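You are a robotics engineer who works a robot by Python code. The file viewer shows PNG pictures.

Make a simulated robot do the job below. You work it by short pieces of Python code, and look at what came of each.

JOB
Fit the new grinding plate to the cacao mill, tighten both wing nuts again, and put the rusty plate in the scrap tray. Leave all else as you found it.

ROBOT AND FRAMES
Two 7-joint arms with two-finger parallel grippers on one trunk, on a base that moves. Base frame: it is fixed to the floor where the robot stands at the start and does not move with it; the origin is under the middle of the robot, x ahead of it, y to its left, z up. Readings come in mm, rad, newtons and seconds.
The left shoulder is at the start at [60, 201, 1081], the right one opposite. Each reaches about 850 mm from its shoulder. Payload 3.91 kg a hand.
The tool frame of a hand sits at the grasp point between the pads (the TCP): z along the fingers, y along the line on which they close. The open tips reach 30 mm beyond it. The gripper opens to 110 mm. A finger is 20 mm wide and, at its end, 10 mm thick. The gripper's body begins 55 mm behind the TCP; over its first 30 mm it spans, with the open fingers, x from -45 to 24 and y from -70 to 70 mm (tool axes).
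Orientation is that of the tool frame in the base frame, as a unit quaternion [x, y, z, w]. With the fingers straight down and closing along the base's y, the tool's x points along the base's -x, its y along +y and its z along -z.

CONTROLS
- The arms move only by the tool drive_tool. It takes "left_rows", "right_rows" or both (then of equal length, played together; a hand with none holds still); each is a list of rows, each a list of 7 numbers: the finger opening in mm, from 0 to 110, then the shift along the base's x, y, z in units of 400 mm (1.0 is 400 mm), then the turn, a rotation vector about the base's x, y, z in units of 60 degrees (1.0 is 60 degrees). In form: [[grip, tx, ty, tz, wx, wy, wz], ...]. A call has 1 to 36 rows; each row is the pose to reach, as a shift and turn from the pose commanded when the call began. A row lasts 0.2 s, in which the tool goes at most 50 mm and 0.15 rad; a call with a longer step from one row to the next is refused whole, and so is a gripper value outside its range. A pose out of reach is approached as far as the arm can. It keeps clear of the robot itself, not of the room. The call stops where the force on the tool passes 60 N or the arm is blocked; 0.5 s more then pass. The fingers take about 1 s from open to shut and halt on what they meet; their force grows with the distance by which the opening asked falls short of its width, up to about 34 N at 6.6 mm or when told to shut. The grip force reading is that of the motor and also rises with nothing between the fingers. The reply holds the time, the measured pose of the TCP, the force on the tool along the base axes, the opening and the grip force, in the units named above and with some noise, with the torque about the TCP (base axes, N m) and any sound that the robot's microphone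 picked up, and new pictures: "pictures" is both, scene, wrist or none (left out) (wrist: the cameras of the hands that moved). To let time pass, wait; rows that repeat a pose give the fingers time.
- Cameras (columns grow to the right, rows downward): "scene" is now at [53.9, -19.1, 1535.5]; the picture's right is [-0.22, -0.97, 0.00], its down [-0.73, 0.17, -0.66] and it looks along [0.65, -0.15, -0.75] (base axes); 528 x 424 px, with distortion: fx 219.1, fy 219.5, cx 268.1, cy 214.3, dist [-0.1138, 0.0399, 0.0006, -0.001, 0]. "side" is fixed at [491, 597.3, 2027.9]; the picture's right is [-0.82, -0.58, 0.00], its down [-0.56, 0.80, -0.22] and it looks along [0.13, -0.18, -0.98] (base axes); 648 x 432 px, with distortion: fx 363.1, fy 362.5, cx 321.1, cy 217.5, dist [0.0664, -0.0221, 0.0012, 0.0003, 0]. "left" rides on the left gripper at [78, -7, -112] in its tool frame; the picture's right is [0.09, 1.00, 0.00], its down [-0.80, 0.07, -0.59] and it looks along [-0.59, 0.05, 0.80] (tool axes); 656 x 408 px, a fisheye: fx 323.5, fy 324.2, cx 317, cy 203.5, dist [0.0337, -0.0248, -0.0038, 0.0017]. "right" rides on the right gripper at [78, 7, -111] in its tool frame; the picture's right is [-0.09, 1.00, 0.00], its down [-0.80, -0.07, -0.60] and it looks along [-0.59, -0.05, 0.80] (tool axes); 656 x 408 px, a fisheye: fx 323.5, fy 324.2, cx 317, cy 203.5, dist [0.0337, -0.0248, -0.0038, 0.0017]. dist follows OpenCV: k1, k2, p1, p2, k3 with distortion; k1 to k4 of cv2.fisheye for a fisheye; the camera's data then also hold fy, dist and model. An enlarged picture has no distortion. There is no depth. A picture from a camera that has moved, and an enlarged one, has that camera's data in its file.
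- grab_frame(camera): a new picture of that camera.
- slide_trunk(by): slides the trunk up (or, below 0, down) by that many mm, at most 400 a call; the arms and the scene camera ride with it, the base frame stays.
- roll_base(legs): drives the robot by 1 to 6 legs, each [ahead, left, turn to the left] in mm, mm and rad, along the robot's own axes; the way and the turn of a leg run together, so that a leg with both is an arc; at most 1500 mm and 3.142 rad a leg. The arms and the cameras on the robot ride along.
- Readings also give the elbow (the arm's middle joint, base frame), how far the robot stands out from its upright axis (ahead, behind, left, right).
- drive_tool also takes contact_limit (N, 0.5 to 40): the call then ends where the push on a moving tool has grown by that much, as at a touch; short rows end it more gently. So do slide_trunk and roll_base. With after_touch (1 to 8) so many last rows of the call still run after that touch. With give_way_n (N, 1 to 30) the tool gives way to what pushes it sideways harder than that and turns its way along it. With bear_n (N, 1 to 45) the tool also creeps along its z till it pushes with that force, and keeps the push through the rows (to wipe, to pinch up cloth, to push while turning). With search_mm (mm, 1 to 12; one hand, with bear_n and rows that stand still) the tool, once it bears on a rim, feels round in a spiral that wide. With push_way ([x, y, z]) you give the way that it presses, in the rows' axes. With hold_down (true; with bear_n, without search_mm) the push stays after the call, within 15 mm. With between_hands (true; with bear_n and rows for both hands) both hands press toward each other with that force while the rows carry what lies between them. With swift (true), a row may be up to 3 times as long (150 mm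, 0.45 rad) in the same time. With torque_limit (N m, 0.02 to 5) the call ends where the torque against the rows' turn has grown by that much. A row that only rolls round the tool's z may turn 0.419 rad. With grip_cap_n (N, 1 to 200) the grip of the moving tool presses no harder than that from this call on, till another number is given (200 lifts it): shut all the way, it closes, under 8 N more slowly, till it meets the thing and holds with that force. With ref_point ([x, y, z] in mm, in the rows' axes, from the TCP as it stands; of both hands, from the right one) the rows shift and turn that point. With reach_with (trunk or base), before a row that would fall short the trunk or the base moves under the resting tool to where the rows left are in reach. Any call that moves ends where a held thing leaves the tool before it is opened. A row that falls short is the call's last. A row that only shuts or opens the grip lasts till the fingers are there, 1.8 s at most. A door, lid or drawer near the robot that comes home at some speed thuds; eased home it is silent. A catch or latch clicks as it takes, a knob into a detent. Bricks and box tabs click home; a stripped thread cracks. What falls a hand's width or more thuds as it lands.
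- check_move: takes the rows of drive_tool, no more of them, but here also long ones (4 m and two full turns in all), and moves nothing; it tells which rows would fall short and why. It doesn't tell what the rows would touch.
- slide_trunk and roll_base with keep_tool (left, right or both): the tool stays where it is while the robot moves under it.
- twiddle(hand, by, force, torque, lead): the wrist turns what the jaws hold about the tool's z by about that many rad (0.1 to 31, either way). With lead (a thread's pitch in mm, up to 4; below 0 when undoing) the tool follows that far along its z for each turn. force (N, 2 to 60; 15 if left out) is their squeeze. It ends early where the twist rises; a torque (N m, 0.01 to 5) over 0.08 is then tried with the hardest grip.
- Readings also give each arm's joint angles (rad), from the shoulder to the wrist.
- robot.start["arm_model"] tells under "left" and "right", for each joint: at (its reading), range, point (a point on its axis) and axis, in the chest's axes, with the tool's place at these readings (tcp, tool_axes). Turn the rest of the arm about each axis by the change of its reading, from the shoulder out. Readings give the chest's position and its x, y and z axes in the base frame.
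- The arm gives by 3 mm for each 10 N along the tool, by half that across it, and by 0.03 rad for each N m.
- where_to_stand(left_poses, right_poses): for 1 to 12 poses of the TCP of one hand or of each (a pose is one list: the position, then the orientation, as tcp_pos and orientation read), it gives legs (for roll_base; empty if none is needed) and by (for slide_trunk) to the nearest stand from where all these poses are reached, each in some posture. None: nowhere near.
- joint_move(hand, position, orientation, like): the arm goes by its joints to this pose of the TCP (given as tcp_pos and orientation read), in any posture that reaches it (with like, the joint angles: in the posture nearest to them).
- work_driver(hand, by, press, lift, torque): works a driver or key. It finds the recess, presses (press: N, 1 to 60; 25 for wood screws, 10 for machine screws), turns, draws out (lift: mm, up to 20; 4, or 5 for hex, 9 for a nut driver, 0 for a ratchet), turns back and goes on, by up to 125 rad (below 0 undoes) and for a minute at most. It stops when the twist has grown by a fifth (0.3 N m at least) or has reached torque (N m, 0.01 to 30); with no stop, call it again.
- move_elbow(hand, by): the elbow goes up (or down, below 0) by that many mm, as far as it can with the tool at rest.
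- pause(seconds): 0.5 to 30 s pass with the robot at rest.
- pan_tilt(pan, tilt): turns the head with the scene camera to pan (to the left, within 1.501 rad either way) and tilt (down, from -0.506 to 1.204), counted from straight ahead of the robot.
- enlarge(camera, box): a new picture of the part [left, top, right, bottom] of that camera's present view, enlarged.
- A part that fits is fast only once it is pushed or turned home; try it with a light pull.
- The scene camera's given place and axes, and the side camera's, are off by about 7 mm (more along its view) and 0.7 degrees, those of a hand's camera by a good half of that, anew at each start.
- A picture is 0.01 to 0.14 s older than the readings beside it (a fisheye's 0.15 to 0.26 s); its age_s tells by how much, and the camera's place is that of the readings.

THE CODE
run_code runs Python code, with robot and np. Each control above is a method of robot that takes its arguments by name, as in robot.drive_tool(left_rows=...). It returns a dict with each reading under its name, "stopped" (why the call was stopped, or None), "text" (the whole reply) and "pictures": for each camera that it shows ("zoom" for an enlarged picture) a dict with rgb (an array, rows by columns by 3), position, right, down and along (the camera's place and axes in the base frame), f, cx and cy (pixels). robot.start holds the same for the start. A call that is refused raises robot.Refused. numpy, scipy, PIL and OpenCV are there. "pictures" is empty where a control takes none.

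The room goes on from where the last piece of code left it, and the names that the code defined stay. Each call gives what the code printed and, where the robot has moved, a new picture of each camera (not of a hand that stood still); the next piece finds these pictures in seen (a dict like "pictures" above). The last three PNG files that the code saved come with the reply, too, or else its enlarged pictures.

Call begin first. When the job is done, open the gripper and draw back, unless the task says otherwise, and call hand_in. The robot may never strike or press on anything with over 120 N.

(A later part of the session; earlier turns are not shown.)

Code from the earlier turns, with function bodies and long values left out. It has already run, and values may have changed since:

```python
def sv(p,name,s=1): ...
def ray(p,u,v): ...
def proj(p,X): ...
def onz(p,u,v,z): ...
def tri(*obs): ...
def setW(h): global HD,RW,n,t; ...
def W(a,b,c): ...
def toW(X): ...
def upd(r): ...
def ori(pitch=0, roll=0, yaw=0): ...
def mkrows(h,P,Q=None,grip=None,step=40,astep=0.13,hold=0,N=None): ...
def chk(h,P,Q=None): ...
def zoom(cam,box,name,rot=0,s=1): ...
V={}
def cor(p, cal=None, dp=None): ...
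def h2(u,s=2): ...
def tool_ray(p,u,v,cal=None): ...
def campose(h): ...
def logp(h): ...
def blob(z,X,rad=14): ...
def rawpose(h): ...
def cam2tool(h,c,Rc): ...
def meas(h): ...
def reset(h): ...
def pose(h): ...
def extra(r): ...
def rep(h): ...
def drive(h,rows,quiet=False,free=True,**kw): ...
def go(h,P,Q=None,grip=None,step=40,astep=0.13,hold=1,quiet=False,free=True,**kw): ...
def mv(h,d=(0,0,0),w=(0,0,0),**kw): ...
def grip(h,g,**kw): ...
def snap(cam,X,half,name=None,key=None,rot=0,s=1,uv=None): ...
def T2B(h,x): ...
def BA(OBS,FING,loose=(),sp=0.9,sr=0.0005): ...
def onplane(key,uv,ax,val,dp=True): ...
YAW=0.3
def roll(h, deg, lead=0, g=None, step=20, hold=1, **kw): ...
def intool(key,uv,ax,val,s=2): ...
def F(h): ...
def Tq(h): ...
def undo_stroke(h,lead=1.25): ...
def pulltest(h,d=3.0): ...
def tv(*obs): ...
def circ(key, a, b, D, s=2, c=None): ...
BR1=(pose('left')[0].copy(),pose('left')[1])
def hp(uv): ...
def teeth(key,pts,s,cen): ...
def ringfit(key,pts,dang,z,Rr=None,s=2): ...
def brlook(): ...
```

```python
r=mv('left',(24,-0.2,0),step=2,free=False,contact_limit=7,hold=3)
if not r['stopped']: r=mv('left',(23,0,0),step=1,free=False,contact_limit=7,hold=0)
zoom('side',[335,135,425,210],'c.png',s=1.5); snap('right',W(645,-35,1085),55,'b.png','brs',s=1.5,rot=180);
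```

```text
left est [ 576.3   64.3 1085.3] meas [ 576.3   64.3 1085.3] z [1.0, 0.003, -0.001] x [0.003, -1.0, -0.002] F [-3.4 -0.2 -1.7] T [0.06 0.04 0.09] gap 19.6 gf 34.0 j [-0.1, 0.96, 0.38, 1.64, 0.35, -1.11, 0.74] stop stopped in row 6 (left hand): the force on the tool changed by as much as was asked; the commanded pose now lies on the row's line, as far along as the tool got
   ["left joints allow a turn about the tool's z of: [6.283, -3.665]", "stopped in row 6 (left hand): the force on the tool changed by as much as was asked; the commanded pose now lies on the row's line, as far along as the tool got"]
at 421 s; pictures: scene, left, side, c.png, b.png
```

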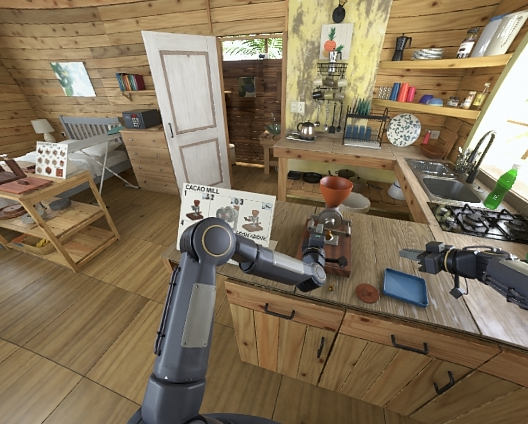

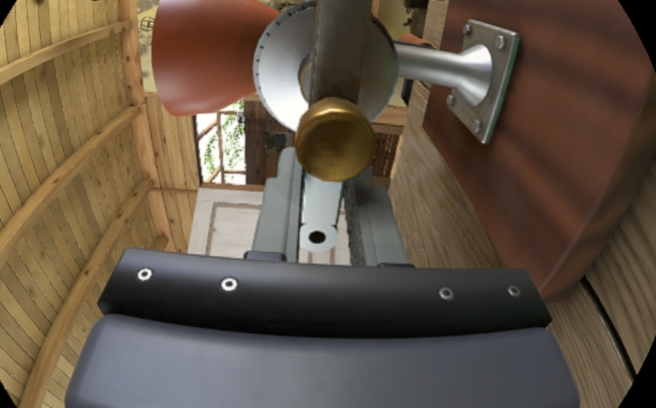

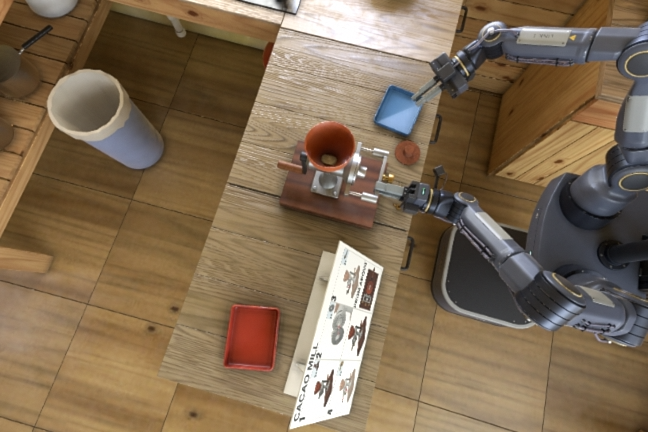

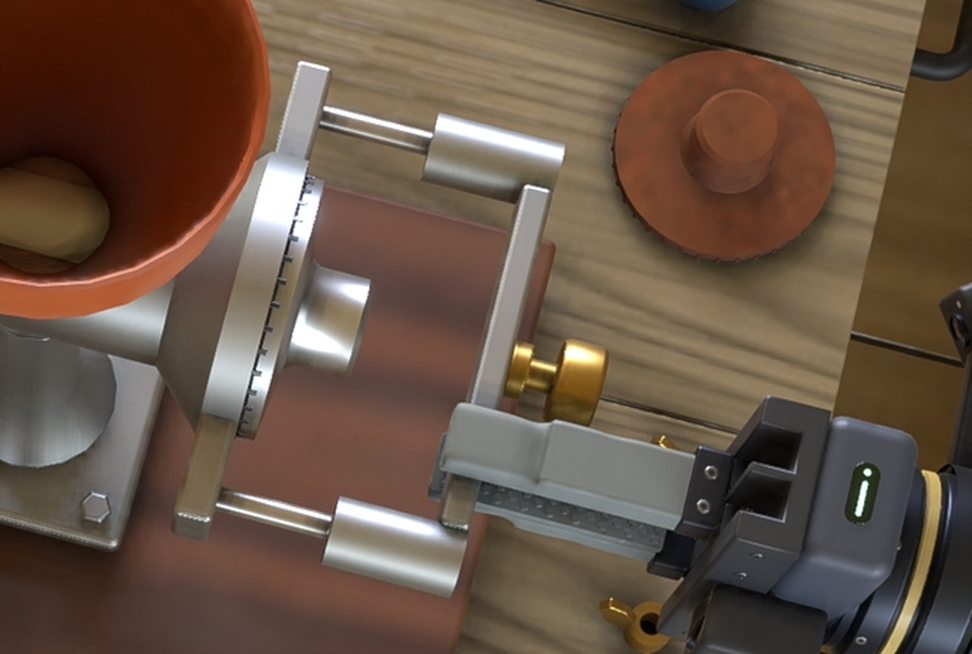

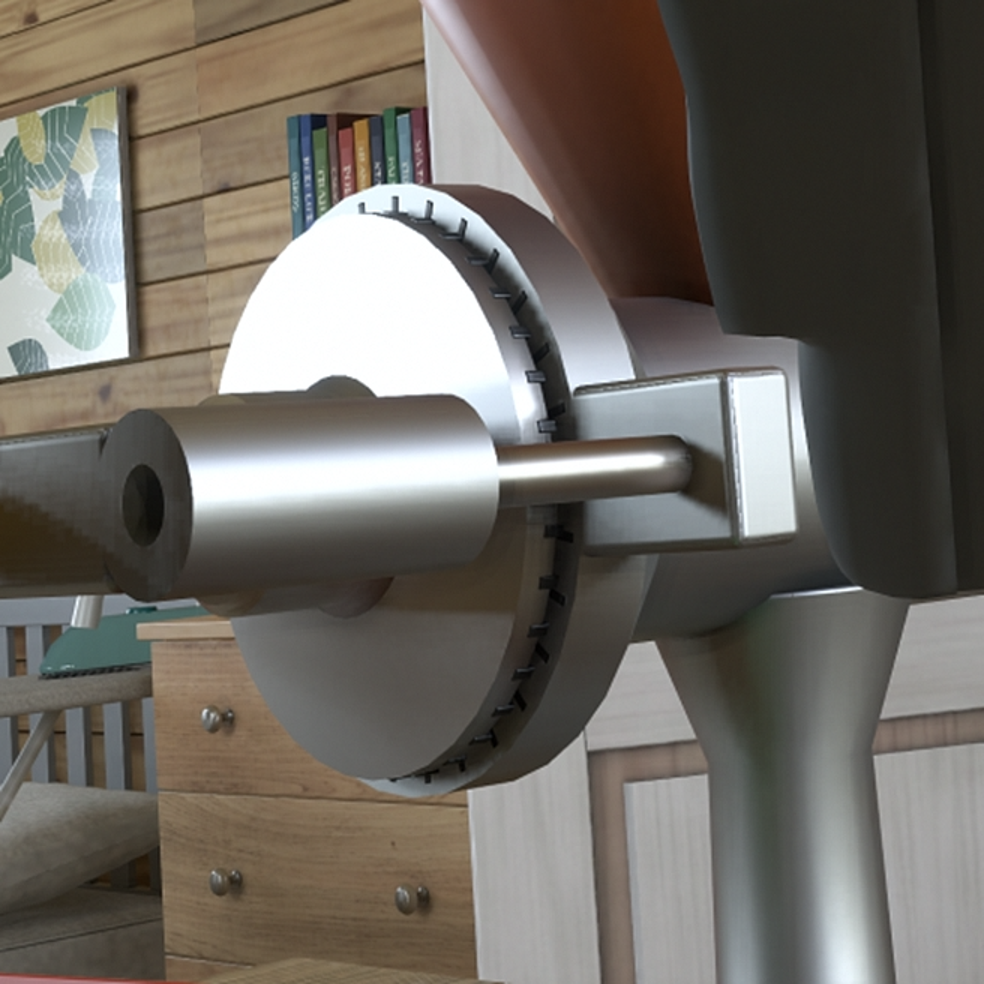

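```python
mv('left',(-2,-0.8,0),free=False,hold=3)
r=mv('left',(16,0,0),step=1,free=False,contact_limit=6,hold=1)
zoom('side',[355,140,400,210],'b.png',s=2.5);
```

```text
left est [ 574.3   63.5 1085.3] meas [ 574.9   62.3 1085.1] z [1.0, 0.001, -0.002] x [0.001, -1.0, -0.0] F [ 0.3 -0.2 -2.6] T [0.1  0.07 0.01] gap 19.6 gf 33.5 j [-0.11, 0.96, 0.38, 1.64, 0.35, -1.12, 0.74] stop None
   ["left joints allow a turn about the tool's z of: [6.283, -3.665]"]
left est [ 590.3   63.5 1085.3] meas [ 592.    62.8 1085.5] z [1.0, 0.0, -0.002] x [0.0, -1.0, -0.002] F [-0.6  0.  -2.6] T [0.08 0.08 0.  ] gap 19.6 gf 34.2 j [-0.1, 0.98, 0.37, 1.58, 0.34, -1.08, 0.73] stop None
   ["left joints allow a turn about the tool's z of: [6.283, -3.665]"]
at 426 s; pictures: scene, left, side, b.png
```

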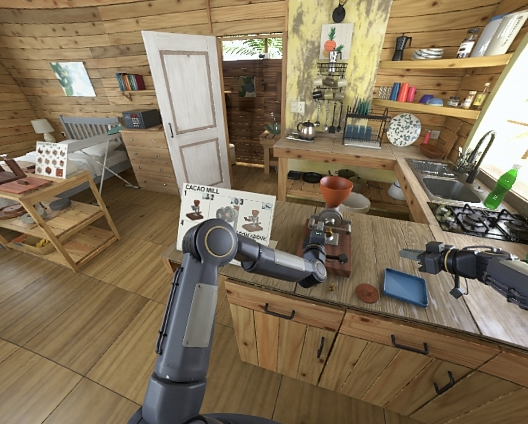

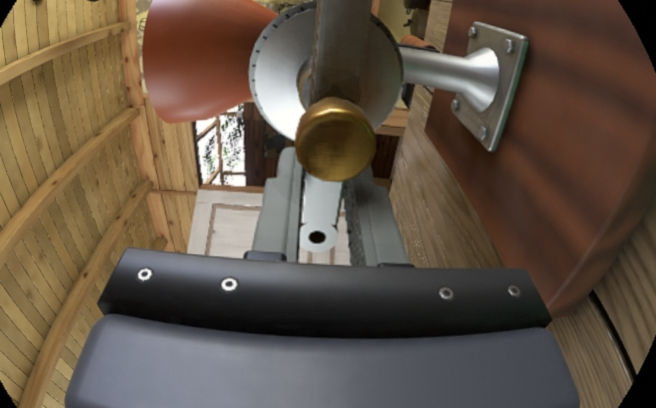

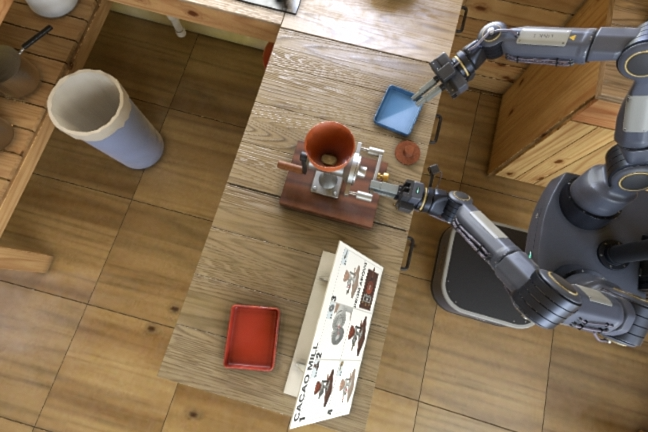

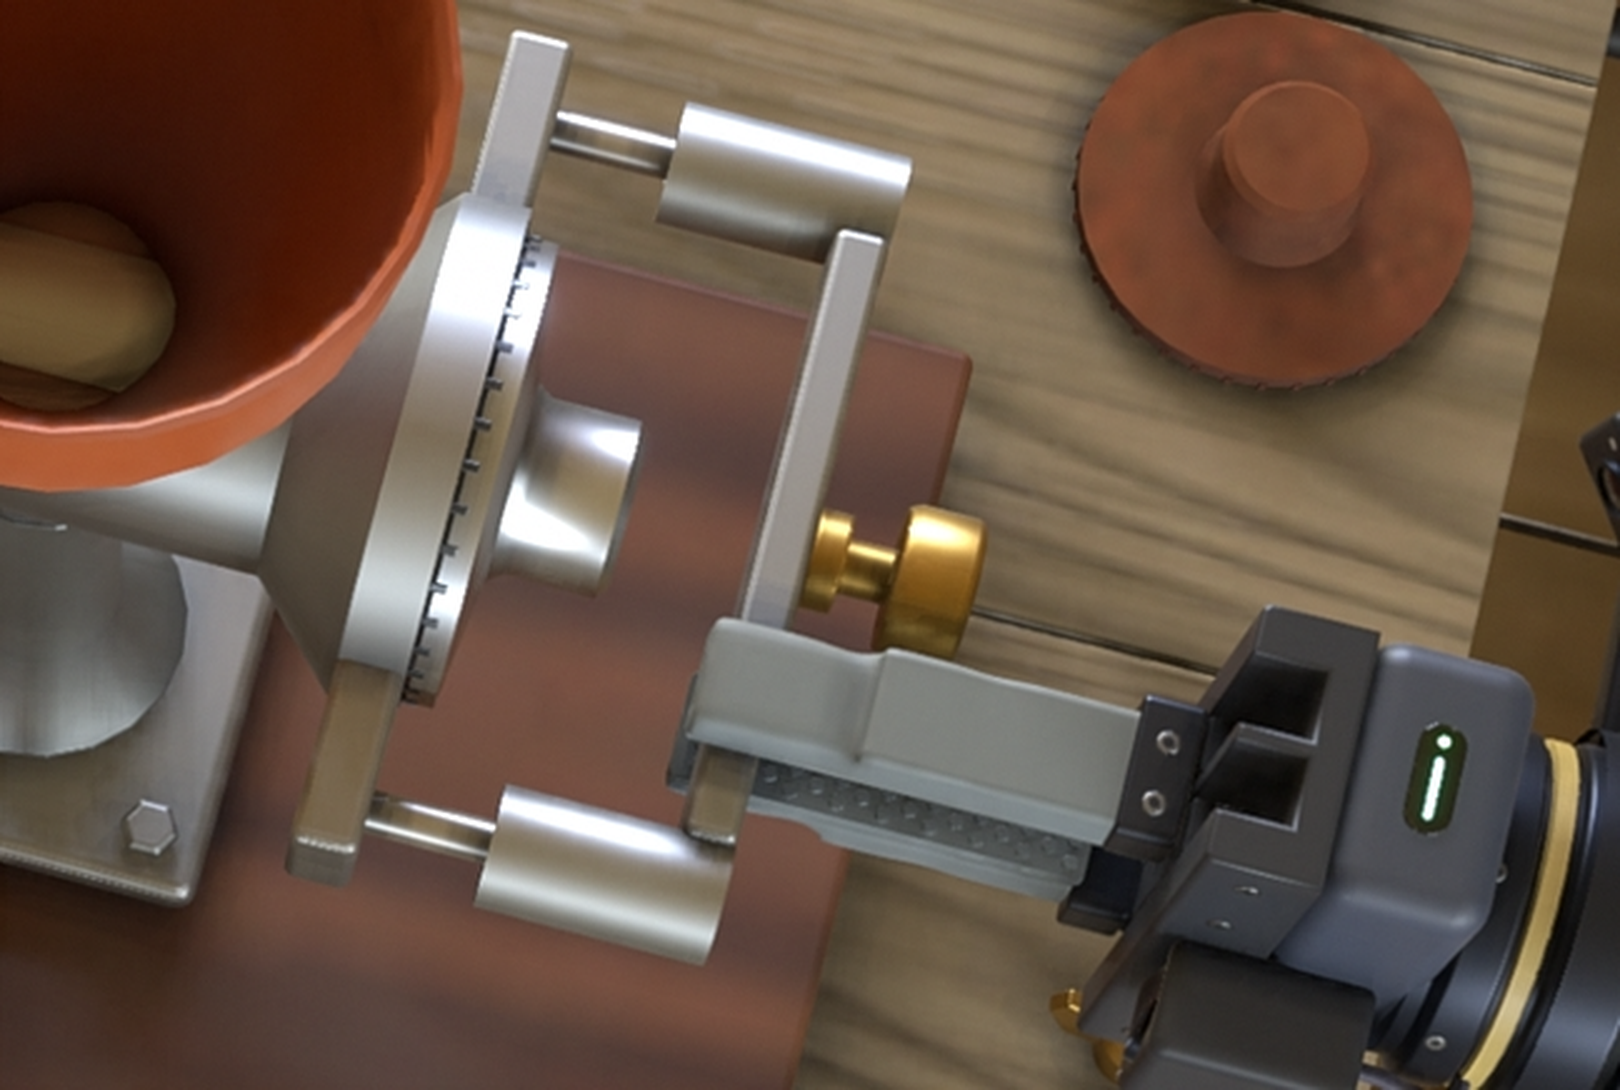

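```python
r=mv('left',(26,-0.3,-0.2),step=1,free=False,contact_limit=7,hold=0)
zoom('side',[335,135,425,210],'c.png',s=1.5); snap('right',W(645,-35,1085),55,'b.png','brs',s=1.5,rot=180);
```

```text
left est [ 612.3   61.9 1085. ] meas [ 612.3   61.9 1085. ] z [1.0, 0.001, -0.004] x [0.001, -1.0, -0.001] F [-0.9  0.3 -2.1] T [0.11 0.02 0.02] gap 19.6 gf 33.8 j [-0.11, 1.01, 0.36, 1.49, 0.34, -1.02, 0.72] stop stopped in row 27 (left hand): the force on the tool changed by as much as was asked; the commanded pose now lies on the row's line, as far along as the tool got
   ["left joints allow a turn about the tool's z of: [6.283, -3.665]", "stopped in row 27 (left hand): the force on the tool changed by as much as was asked; the commanded pose now lies on the row's line, as far along as the tool got"]
at 432 s; pictures: scene, left, side, c.png, b.png
```

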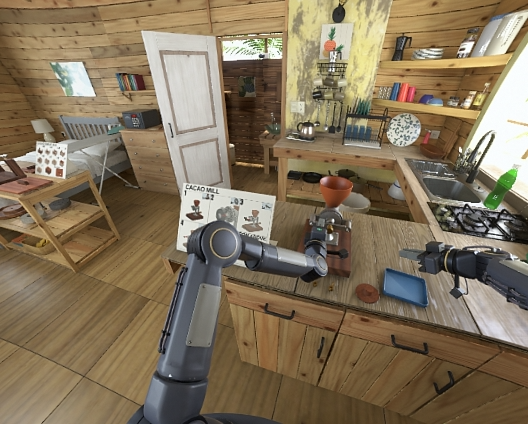

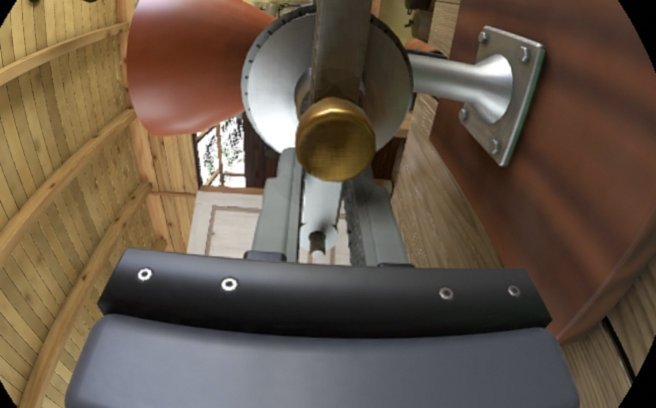

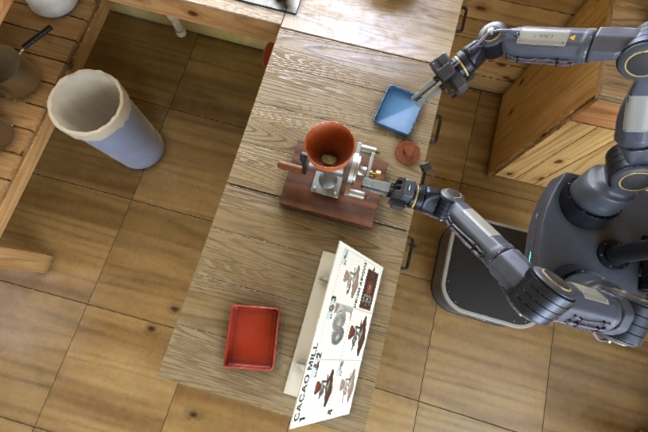

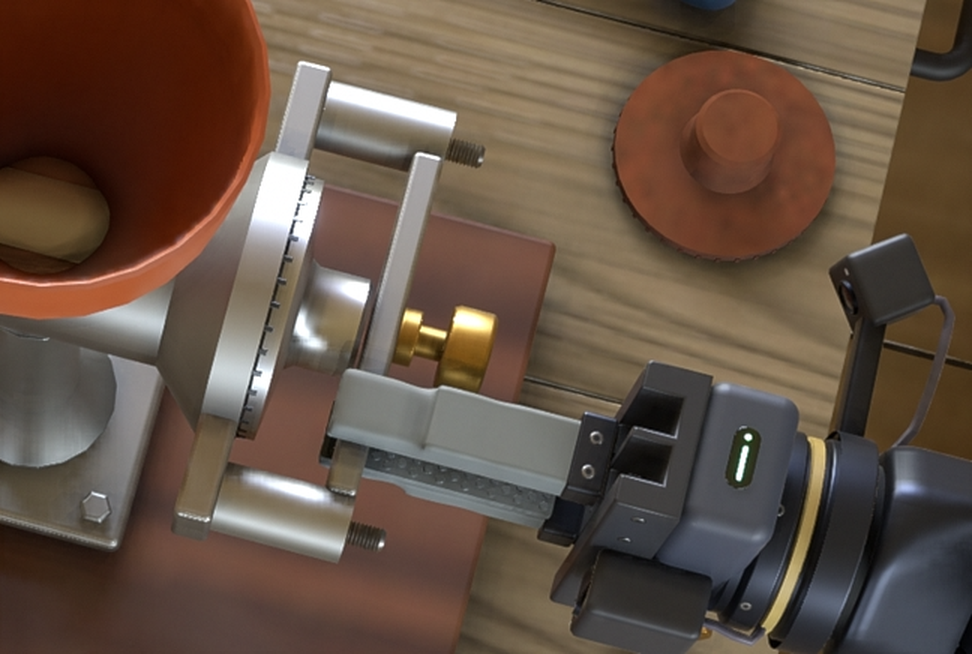

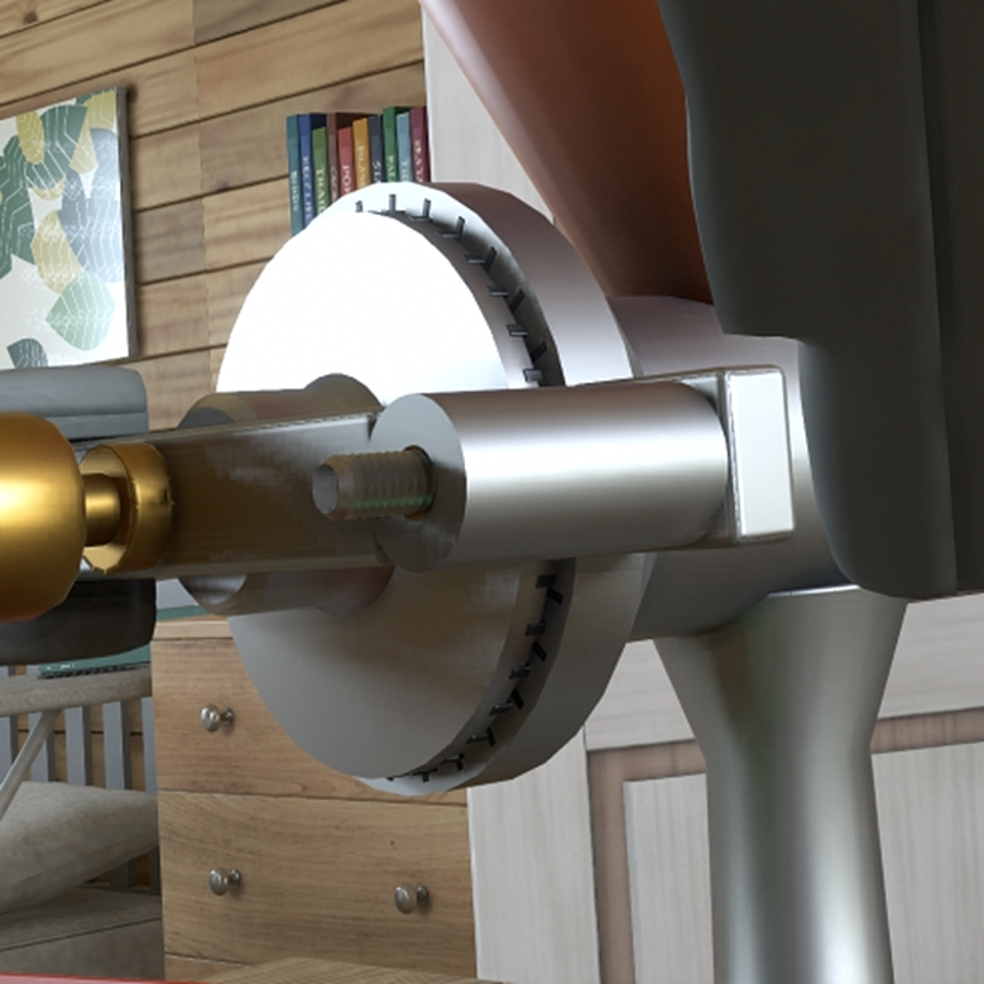

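```python
mv('left',(1,0,-0.3),step=1,free=False,hold=2,quiet=True)
grip('left',36,quiet=True)
mv('left',(-85,0,0),step=15,quiet=True)
zoom('side',[335,135,425,210],'c.png',s=1.5)
go('left',W(500,10,1085),ori(0,180),quiet=True)
go('left',W(490,-15,1020),ori(90,180),quiet=True)
go('left',W(502.5,-15,945),ori(90,180),grip=30,hold=3)
snap('left',T2B('left',[0,0,38]),55,'a.png','nr1',s=2);
```

```text
left est [502.8 -15.  945. ] meas [503.8 -14.8 945. ] z [-0.001, -0.004, -1.0] x [-1.0, -0.0, 0.001] F [ 0.4 -1.  -1. ] T [-0.02  0.03  0.  ] gap 30.4 gf 0.1 j [-0.29, 1.25, 0.41, 0.79, 2.43, -1.37, -2.46] stop None
   ["left joints allow a turn about the tool's z of: [0.524, -5.585]"]
at 443 s; pictures: scene, left, side, c.png, a.png
```

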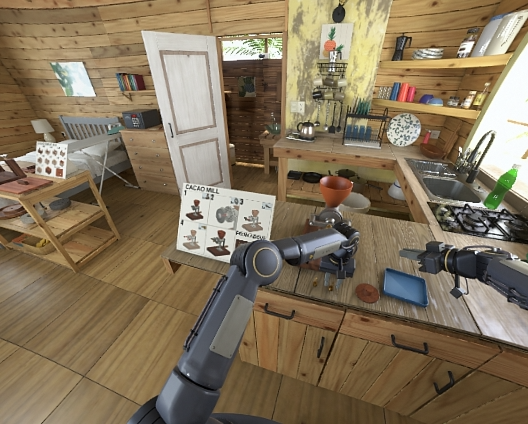

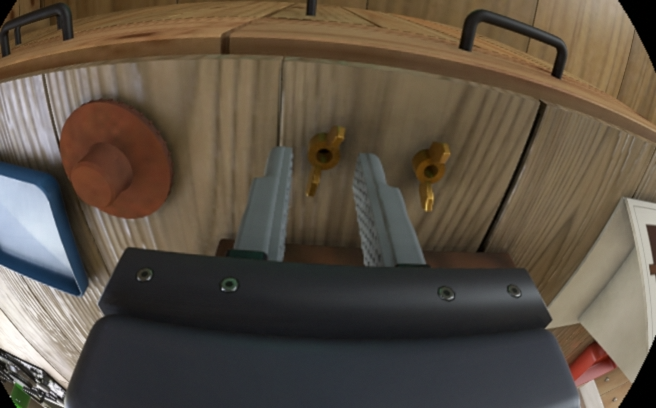

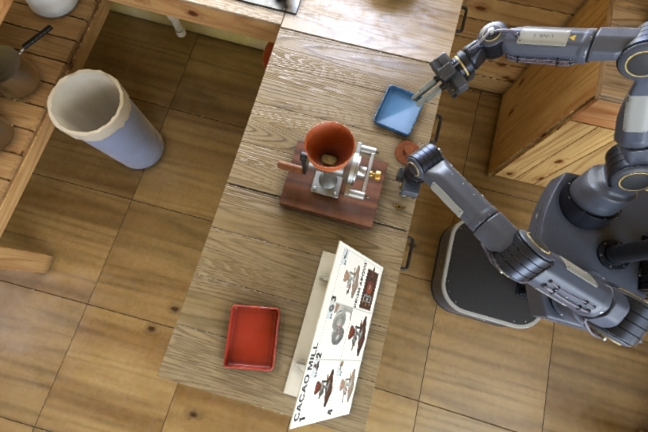

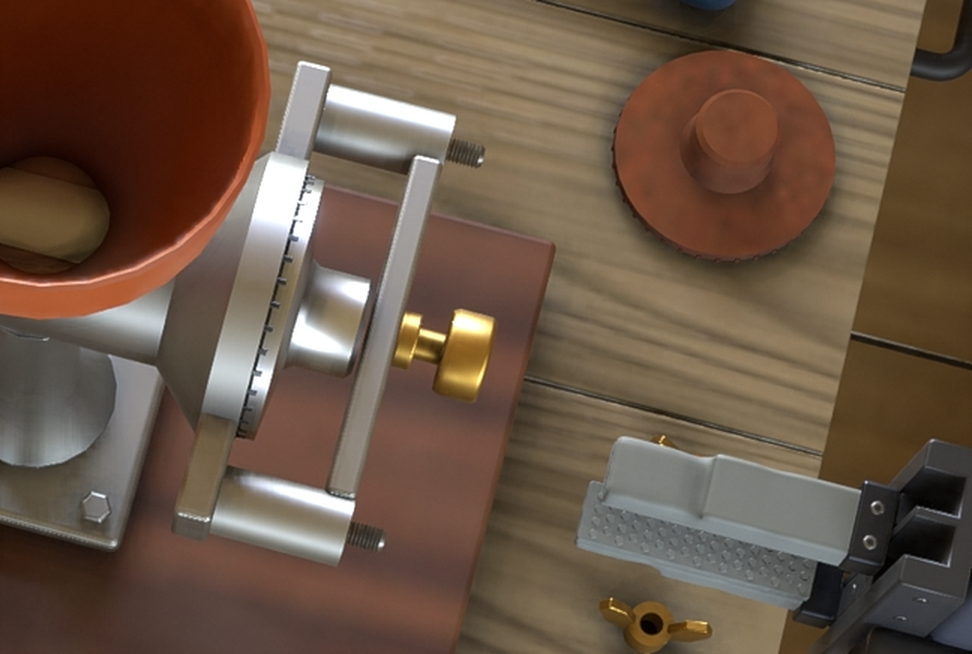

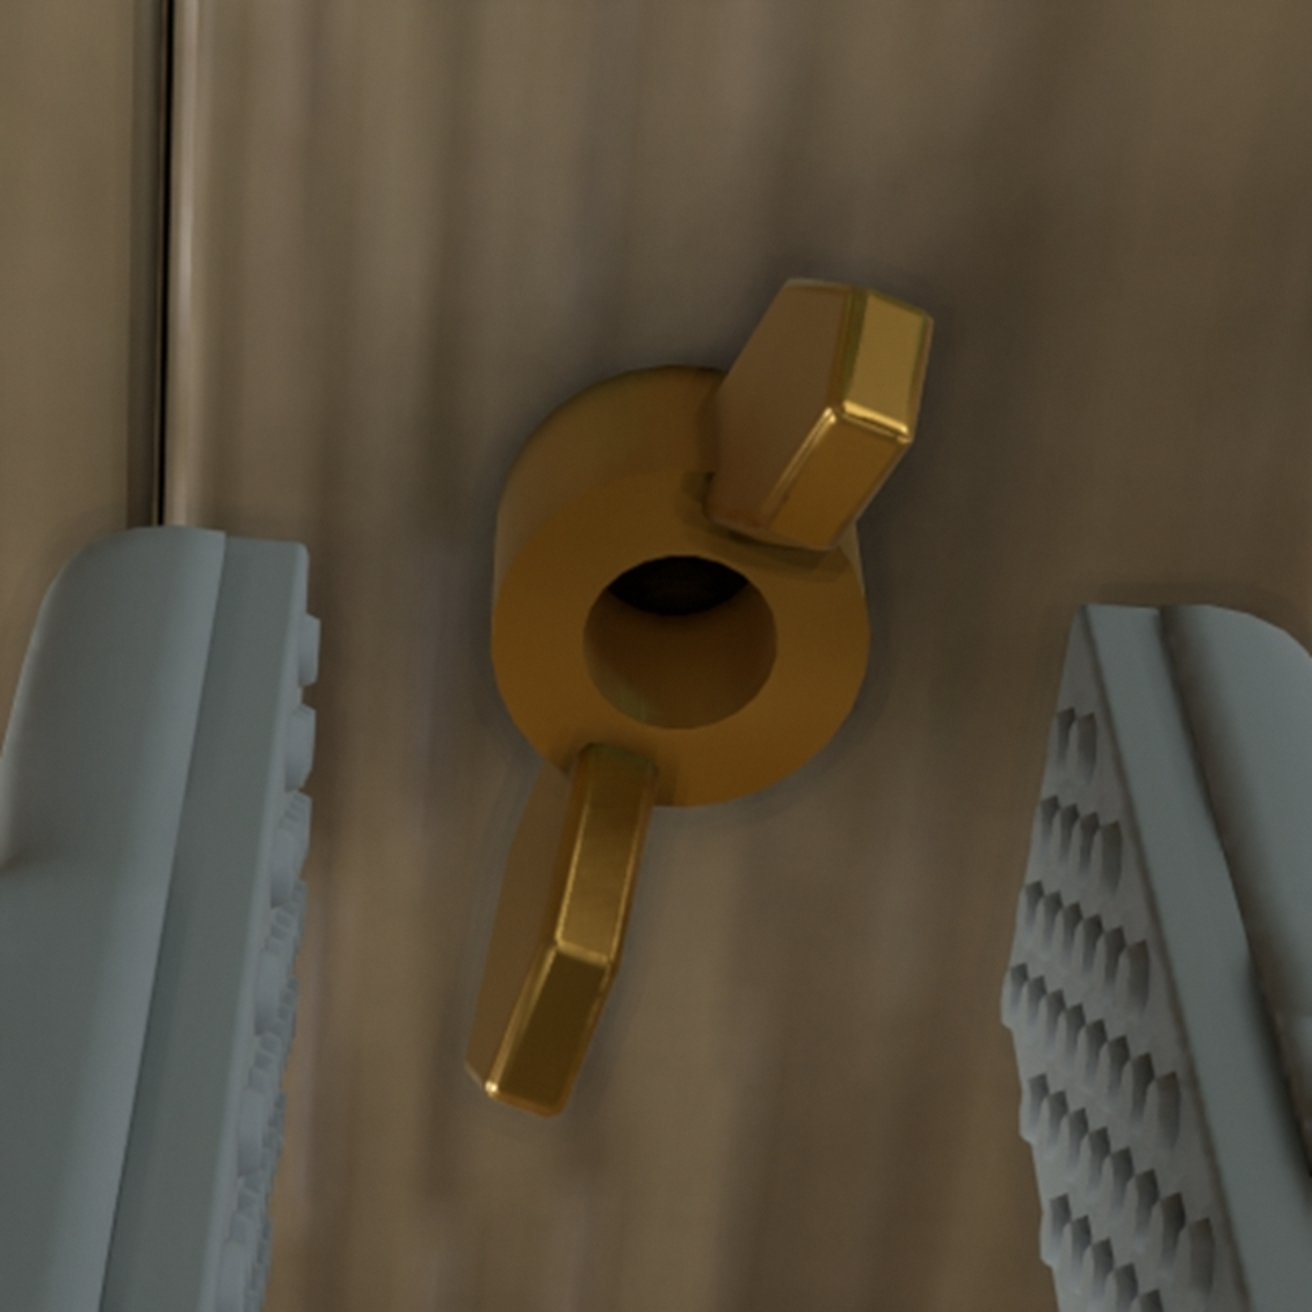

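```python
print(intool('nutL_ref',(497,568),2,22.5,1.5),intool('nutR_ref',(313,389),2,22.5,1),intool('nutR_down',(349,342),2,22.5,1))
a=intool('nr1',(680,642),2,39); print(a)
A,B=intool('nr1',(878,425),2,24),intool('nr1',(522,1100),2,24); print(A,B,np.degrees(np.arctan2(*(A-B)[1::-1])))
go('left',T2B('left',[a[0],a[1],15.8]),step=2,contact_limit=4,free=False,hold=2)
snap('left',T2B('left',[0,0,30]),55,'a.png','nr2',s=2);
```

```text
[ 0.14 -0.11 22.5 ] [-0.25 -0.05 22.5 ] [ 2.49  0.12 22.5 ]
[ 1.74  0.25 39.  ]
[19.66  5.86 24.  ] [-13.22  -5.43  24.  ] 18.94890819797156
left est [501.  -14.7 929.2] meas [502.6 -15.2 929.6] z [-0.001, -0.002, -1.0] x [-1.0, 0.0, 0.001] F [ 1.  -0.4 -1.1] T [-0.03 -0.03 -0.02] gap 30.4 gf 0.0 j [-0.28, 1.27, 0.41, 0.81, 2.42, -1.34, -2.44] stop None
   ["left joints allow a turn about the tool's z of: [0.524, -5.585]"]
at 446 s; pictures: scene, left, side, a.png
```

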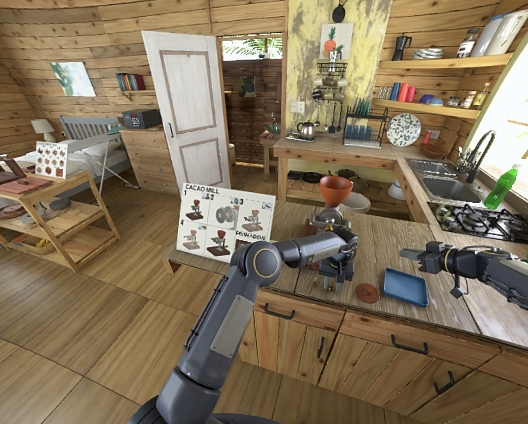

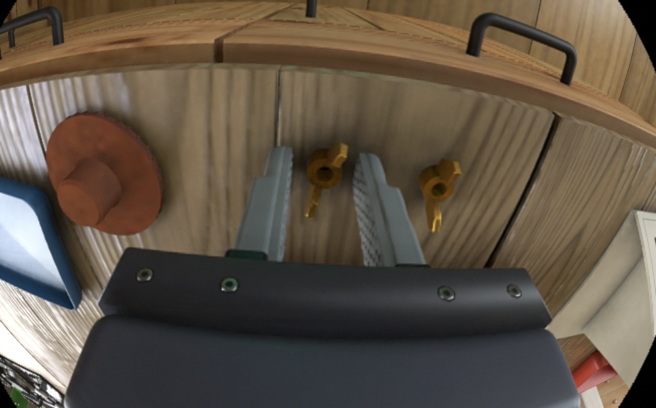

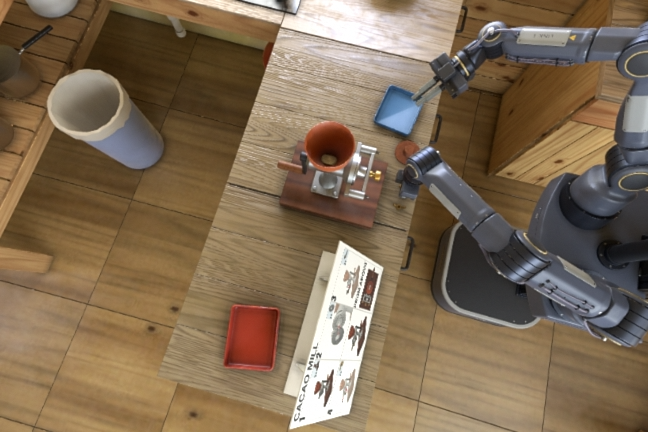

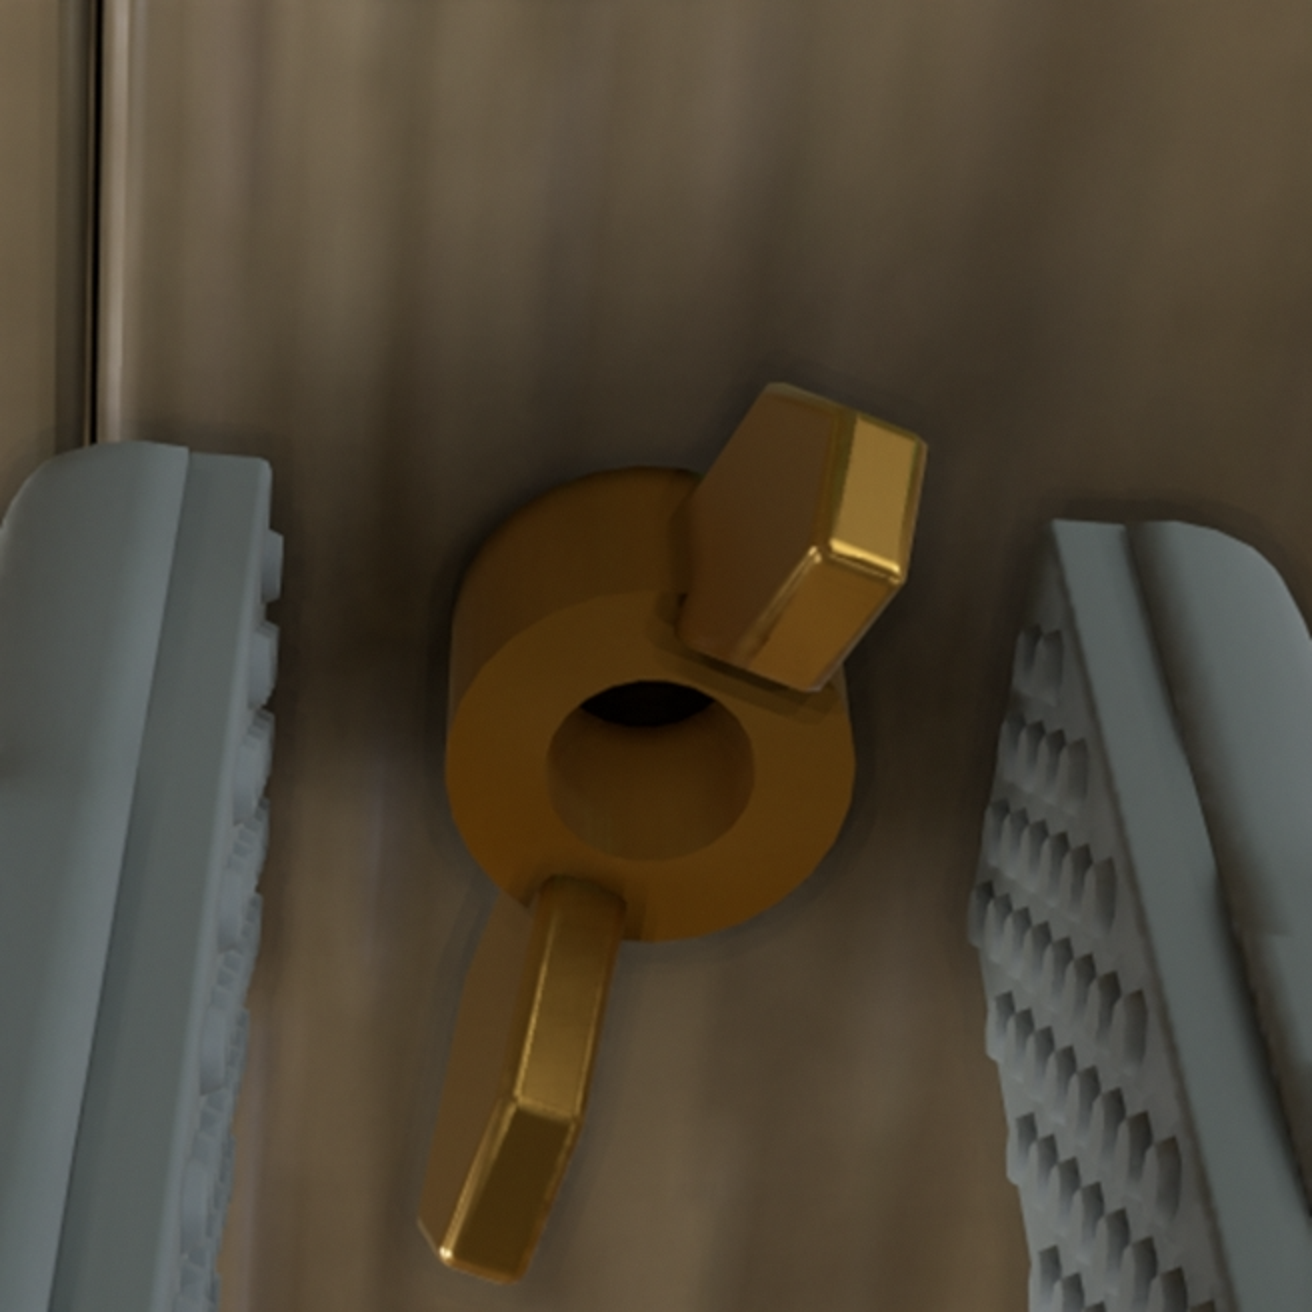

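```python
a=intool('nr2',(651,770),2,23.2); print(a)
go('left',T2B('left',[a[0],a[1],0]),free=False,quiet=True,hold=2)
grip('left',0)
mv('left',(0,0,60),step=15,quiet=True)
go('left',W(490,-20,1040),ori(60,180),quiet=True)
go('left',W(530,-35,1085),ori(0,180,YAW),quiet=True)
roll('left',-100,step=15,quiet=True)
go('left',W(560,-35,1085),ori(0,80,YAW),step=15,quiet=True)
go('left',W(578,-35,1085),ori(0,80,YAW),step=5,hold=3,contact_limit=4)
snap('left',T2B('left',[0,0,32]),55,'a.png','nr3',s=1.5)
V['s']=zoom('side',[362,135,402,165],'b.png',s=2); snap('right',W(612,-35,1085),55,'c.png','rs',s=2,rot=180);
```

```text
[ 0.36  0.4  23.2 ]
left est [500.7 -14.3 929.2] meas [501.6 -14.5 929.7] z [-0.002, -0.001, -1.0] x [-1.0, 0.0, 0.002] F [-0.6  0.5 -0.6] T [-0.03  0.    0.02] gap 14.7 gf 33.8 j [-0.28, 1.26, 0.41, 0.81, 2.42, -1.34, -2.44] stop None
   ["left joints allow a turn about the tool's z of: [0.524, -5.585]"]
left est [ 577.9  -35.1 1084.9] meas [ 577.5  -35.4 1084.5] z [1.0, 0.008, 0.001] x [0.008, -0.985, 0.175] F [-0.2 -0.3 -0.3] T [-0.03  0.01 -0.01] gap 14.7 gf 34.2 j [-0.37, 1.09, 0.28, 1.43, 0.54, -1.13, 0.87] stop None
   ["left joints allow a turn about the tool's z of: [6.283, -3.316]"]
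at 457 s; pictures: scene, left, side, a.png, b.png, c.png
```

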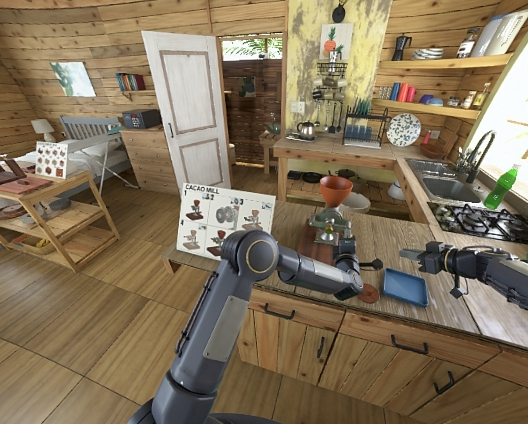

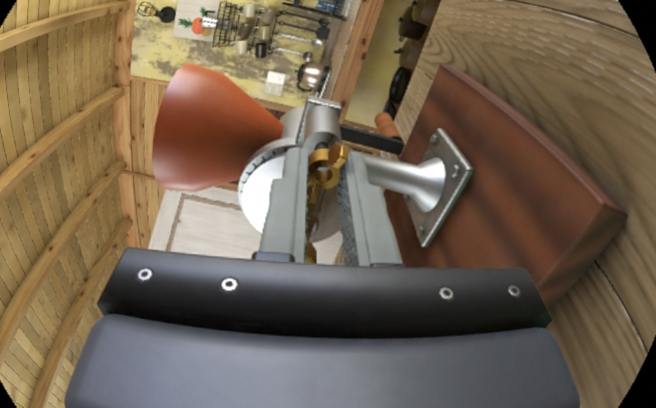

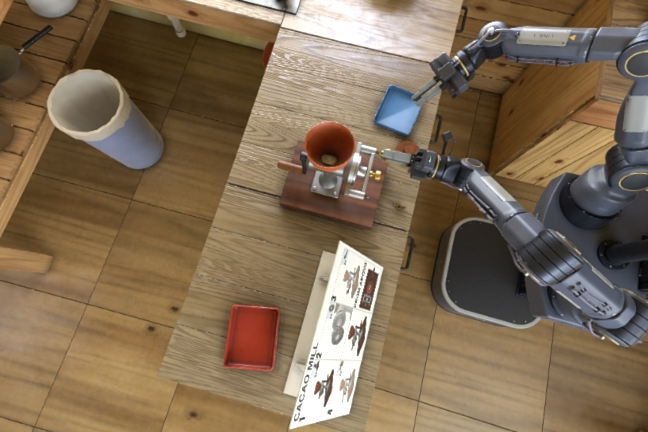

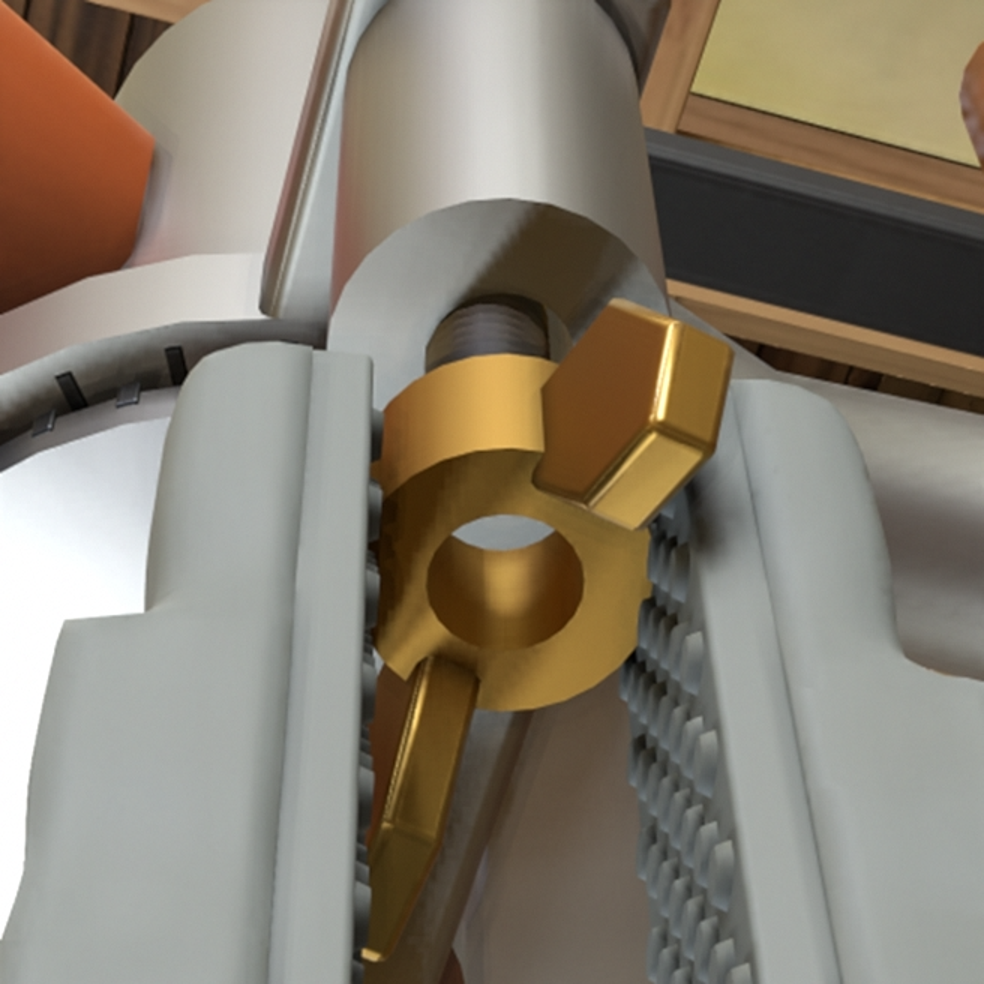

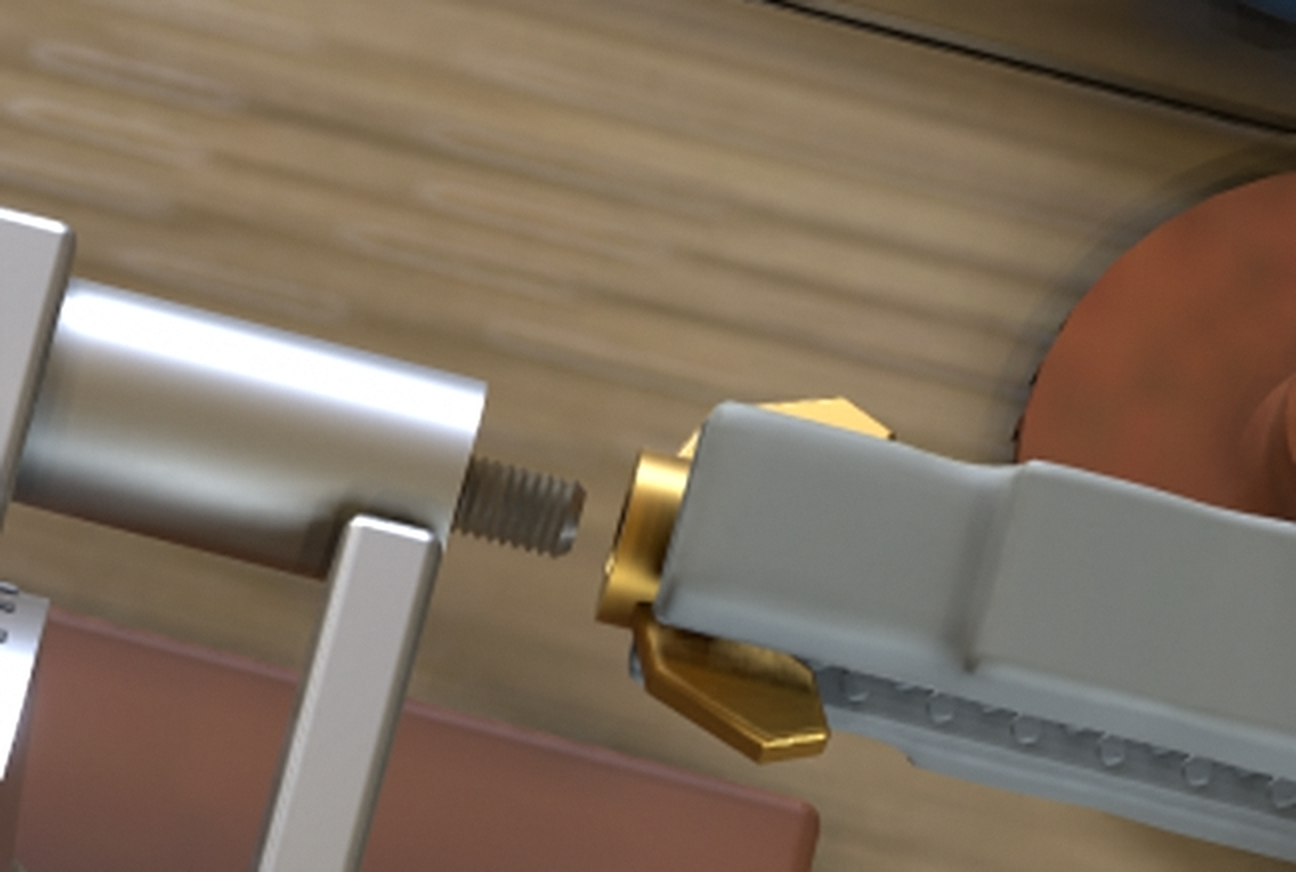

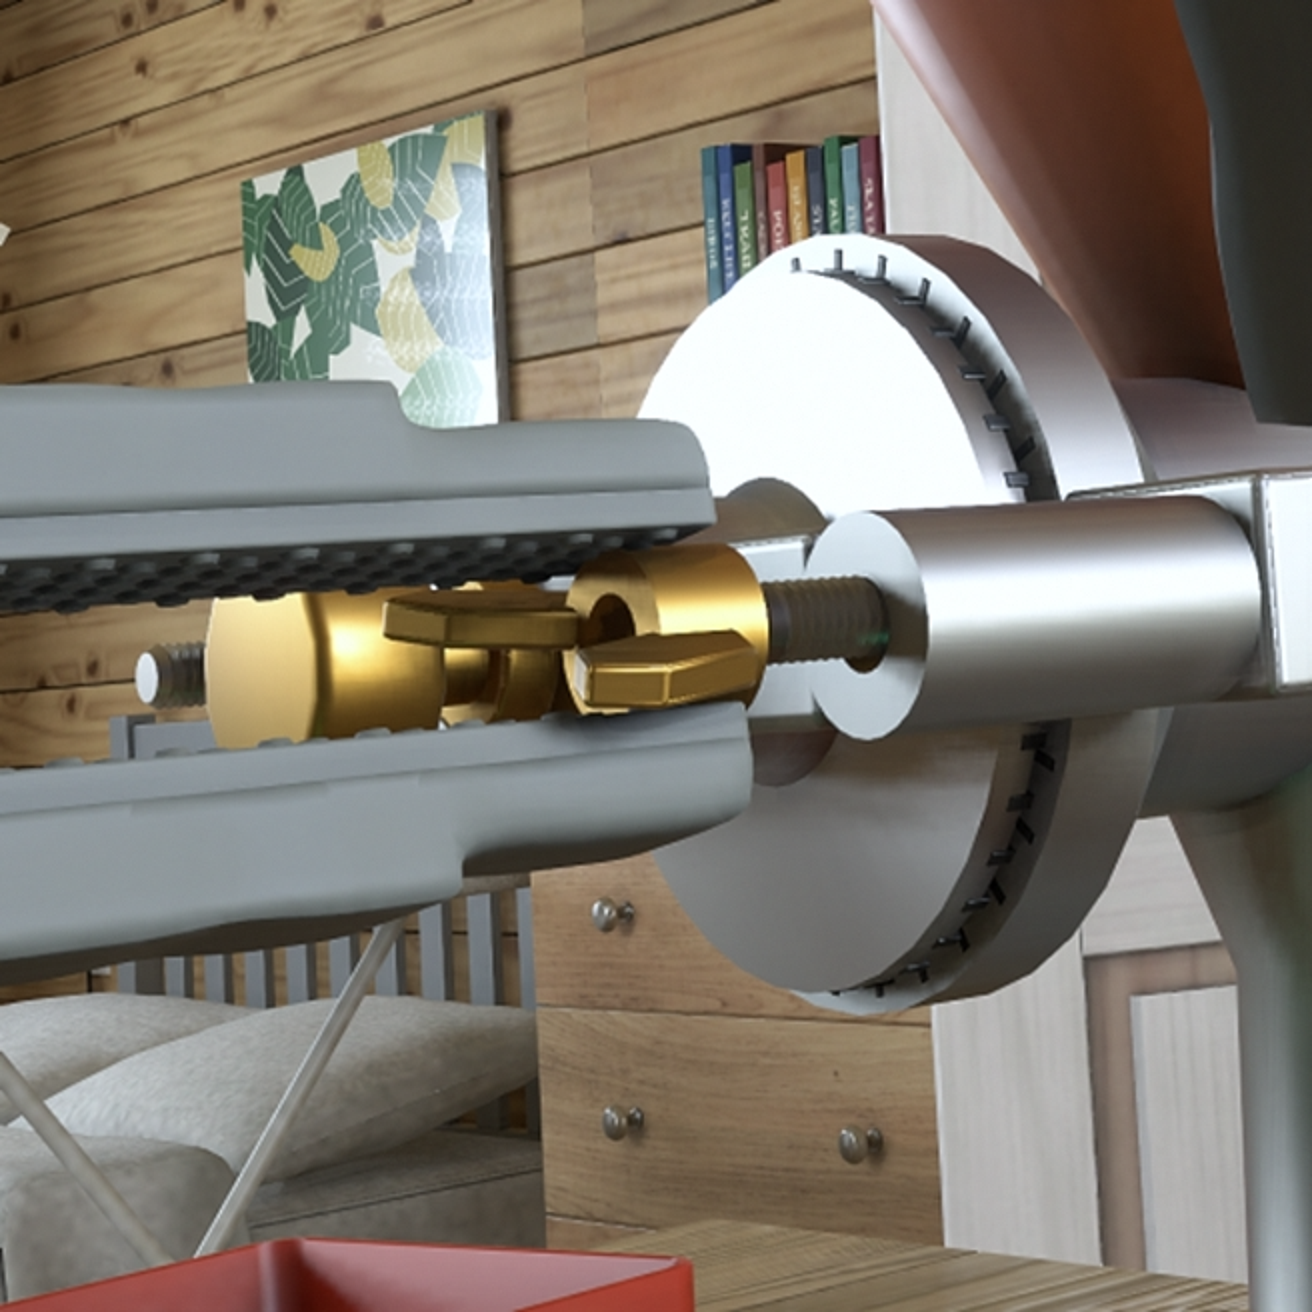

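```python
mv('left',(2,-0.2,0.4),free=False,quiet=True,hold=2)
r=mv('left',(15,0,0),step=0.7,free=False,contact_limit=4,hold=0)
V['s']=zoom('side',[362,135,402,165],'b.png',s=1.5); snap('right',W(612,-35,1085),55,'c.png','rs',s=1.5,rot=180);
```

```text
left est [ 588.9  -35.4 1084.7] meas [ 588.9  -35.4 1084.7] z [1.0, 0.007, 0.001] x [0.007, -0.984, 0.177] F [ 0.2  0.3 -0.8] T [ 0.01 -0.04  0.01] gap 14.7 gf 33.3 j [-0.36, 1.11, 0.28, 1.38, 0.54, -1.11, 0.86] stop stopped in row 13 (left hand): the force on the tool changed by as much as was asked; the commanded pose now lies on the row's line, as far along as the tool got
   ["left joints allow a turn about the tool's z of: [6.283, -3.316]", "stopped in row 13 (left hand): the force on the tool changed by as much as was asked; the commanded pose now lies on the row's line, as far along as the tool got"]
at 461 s; pictures: scene, left, side, b.png, c.png
```

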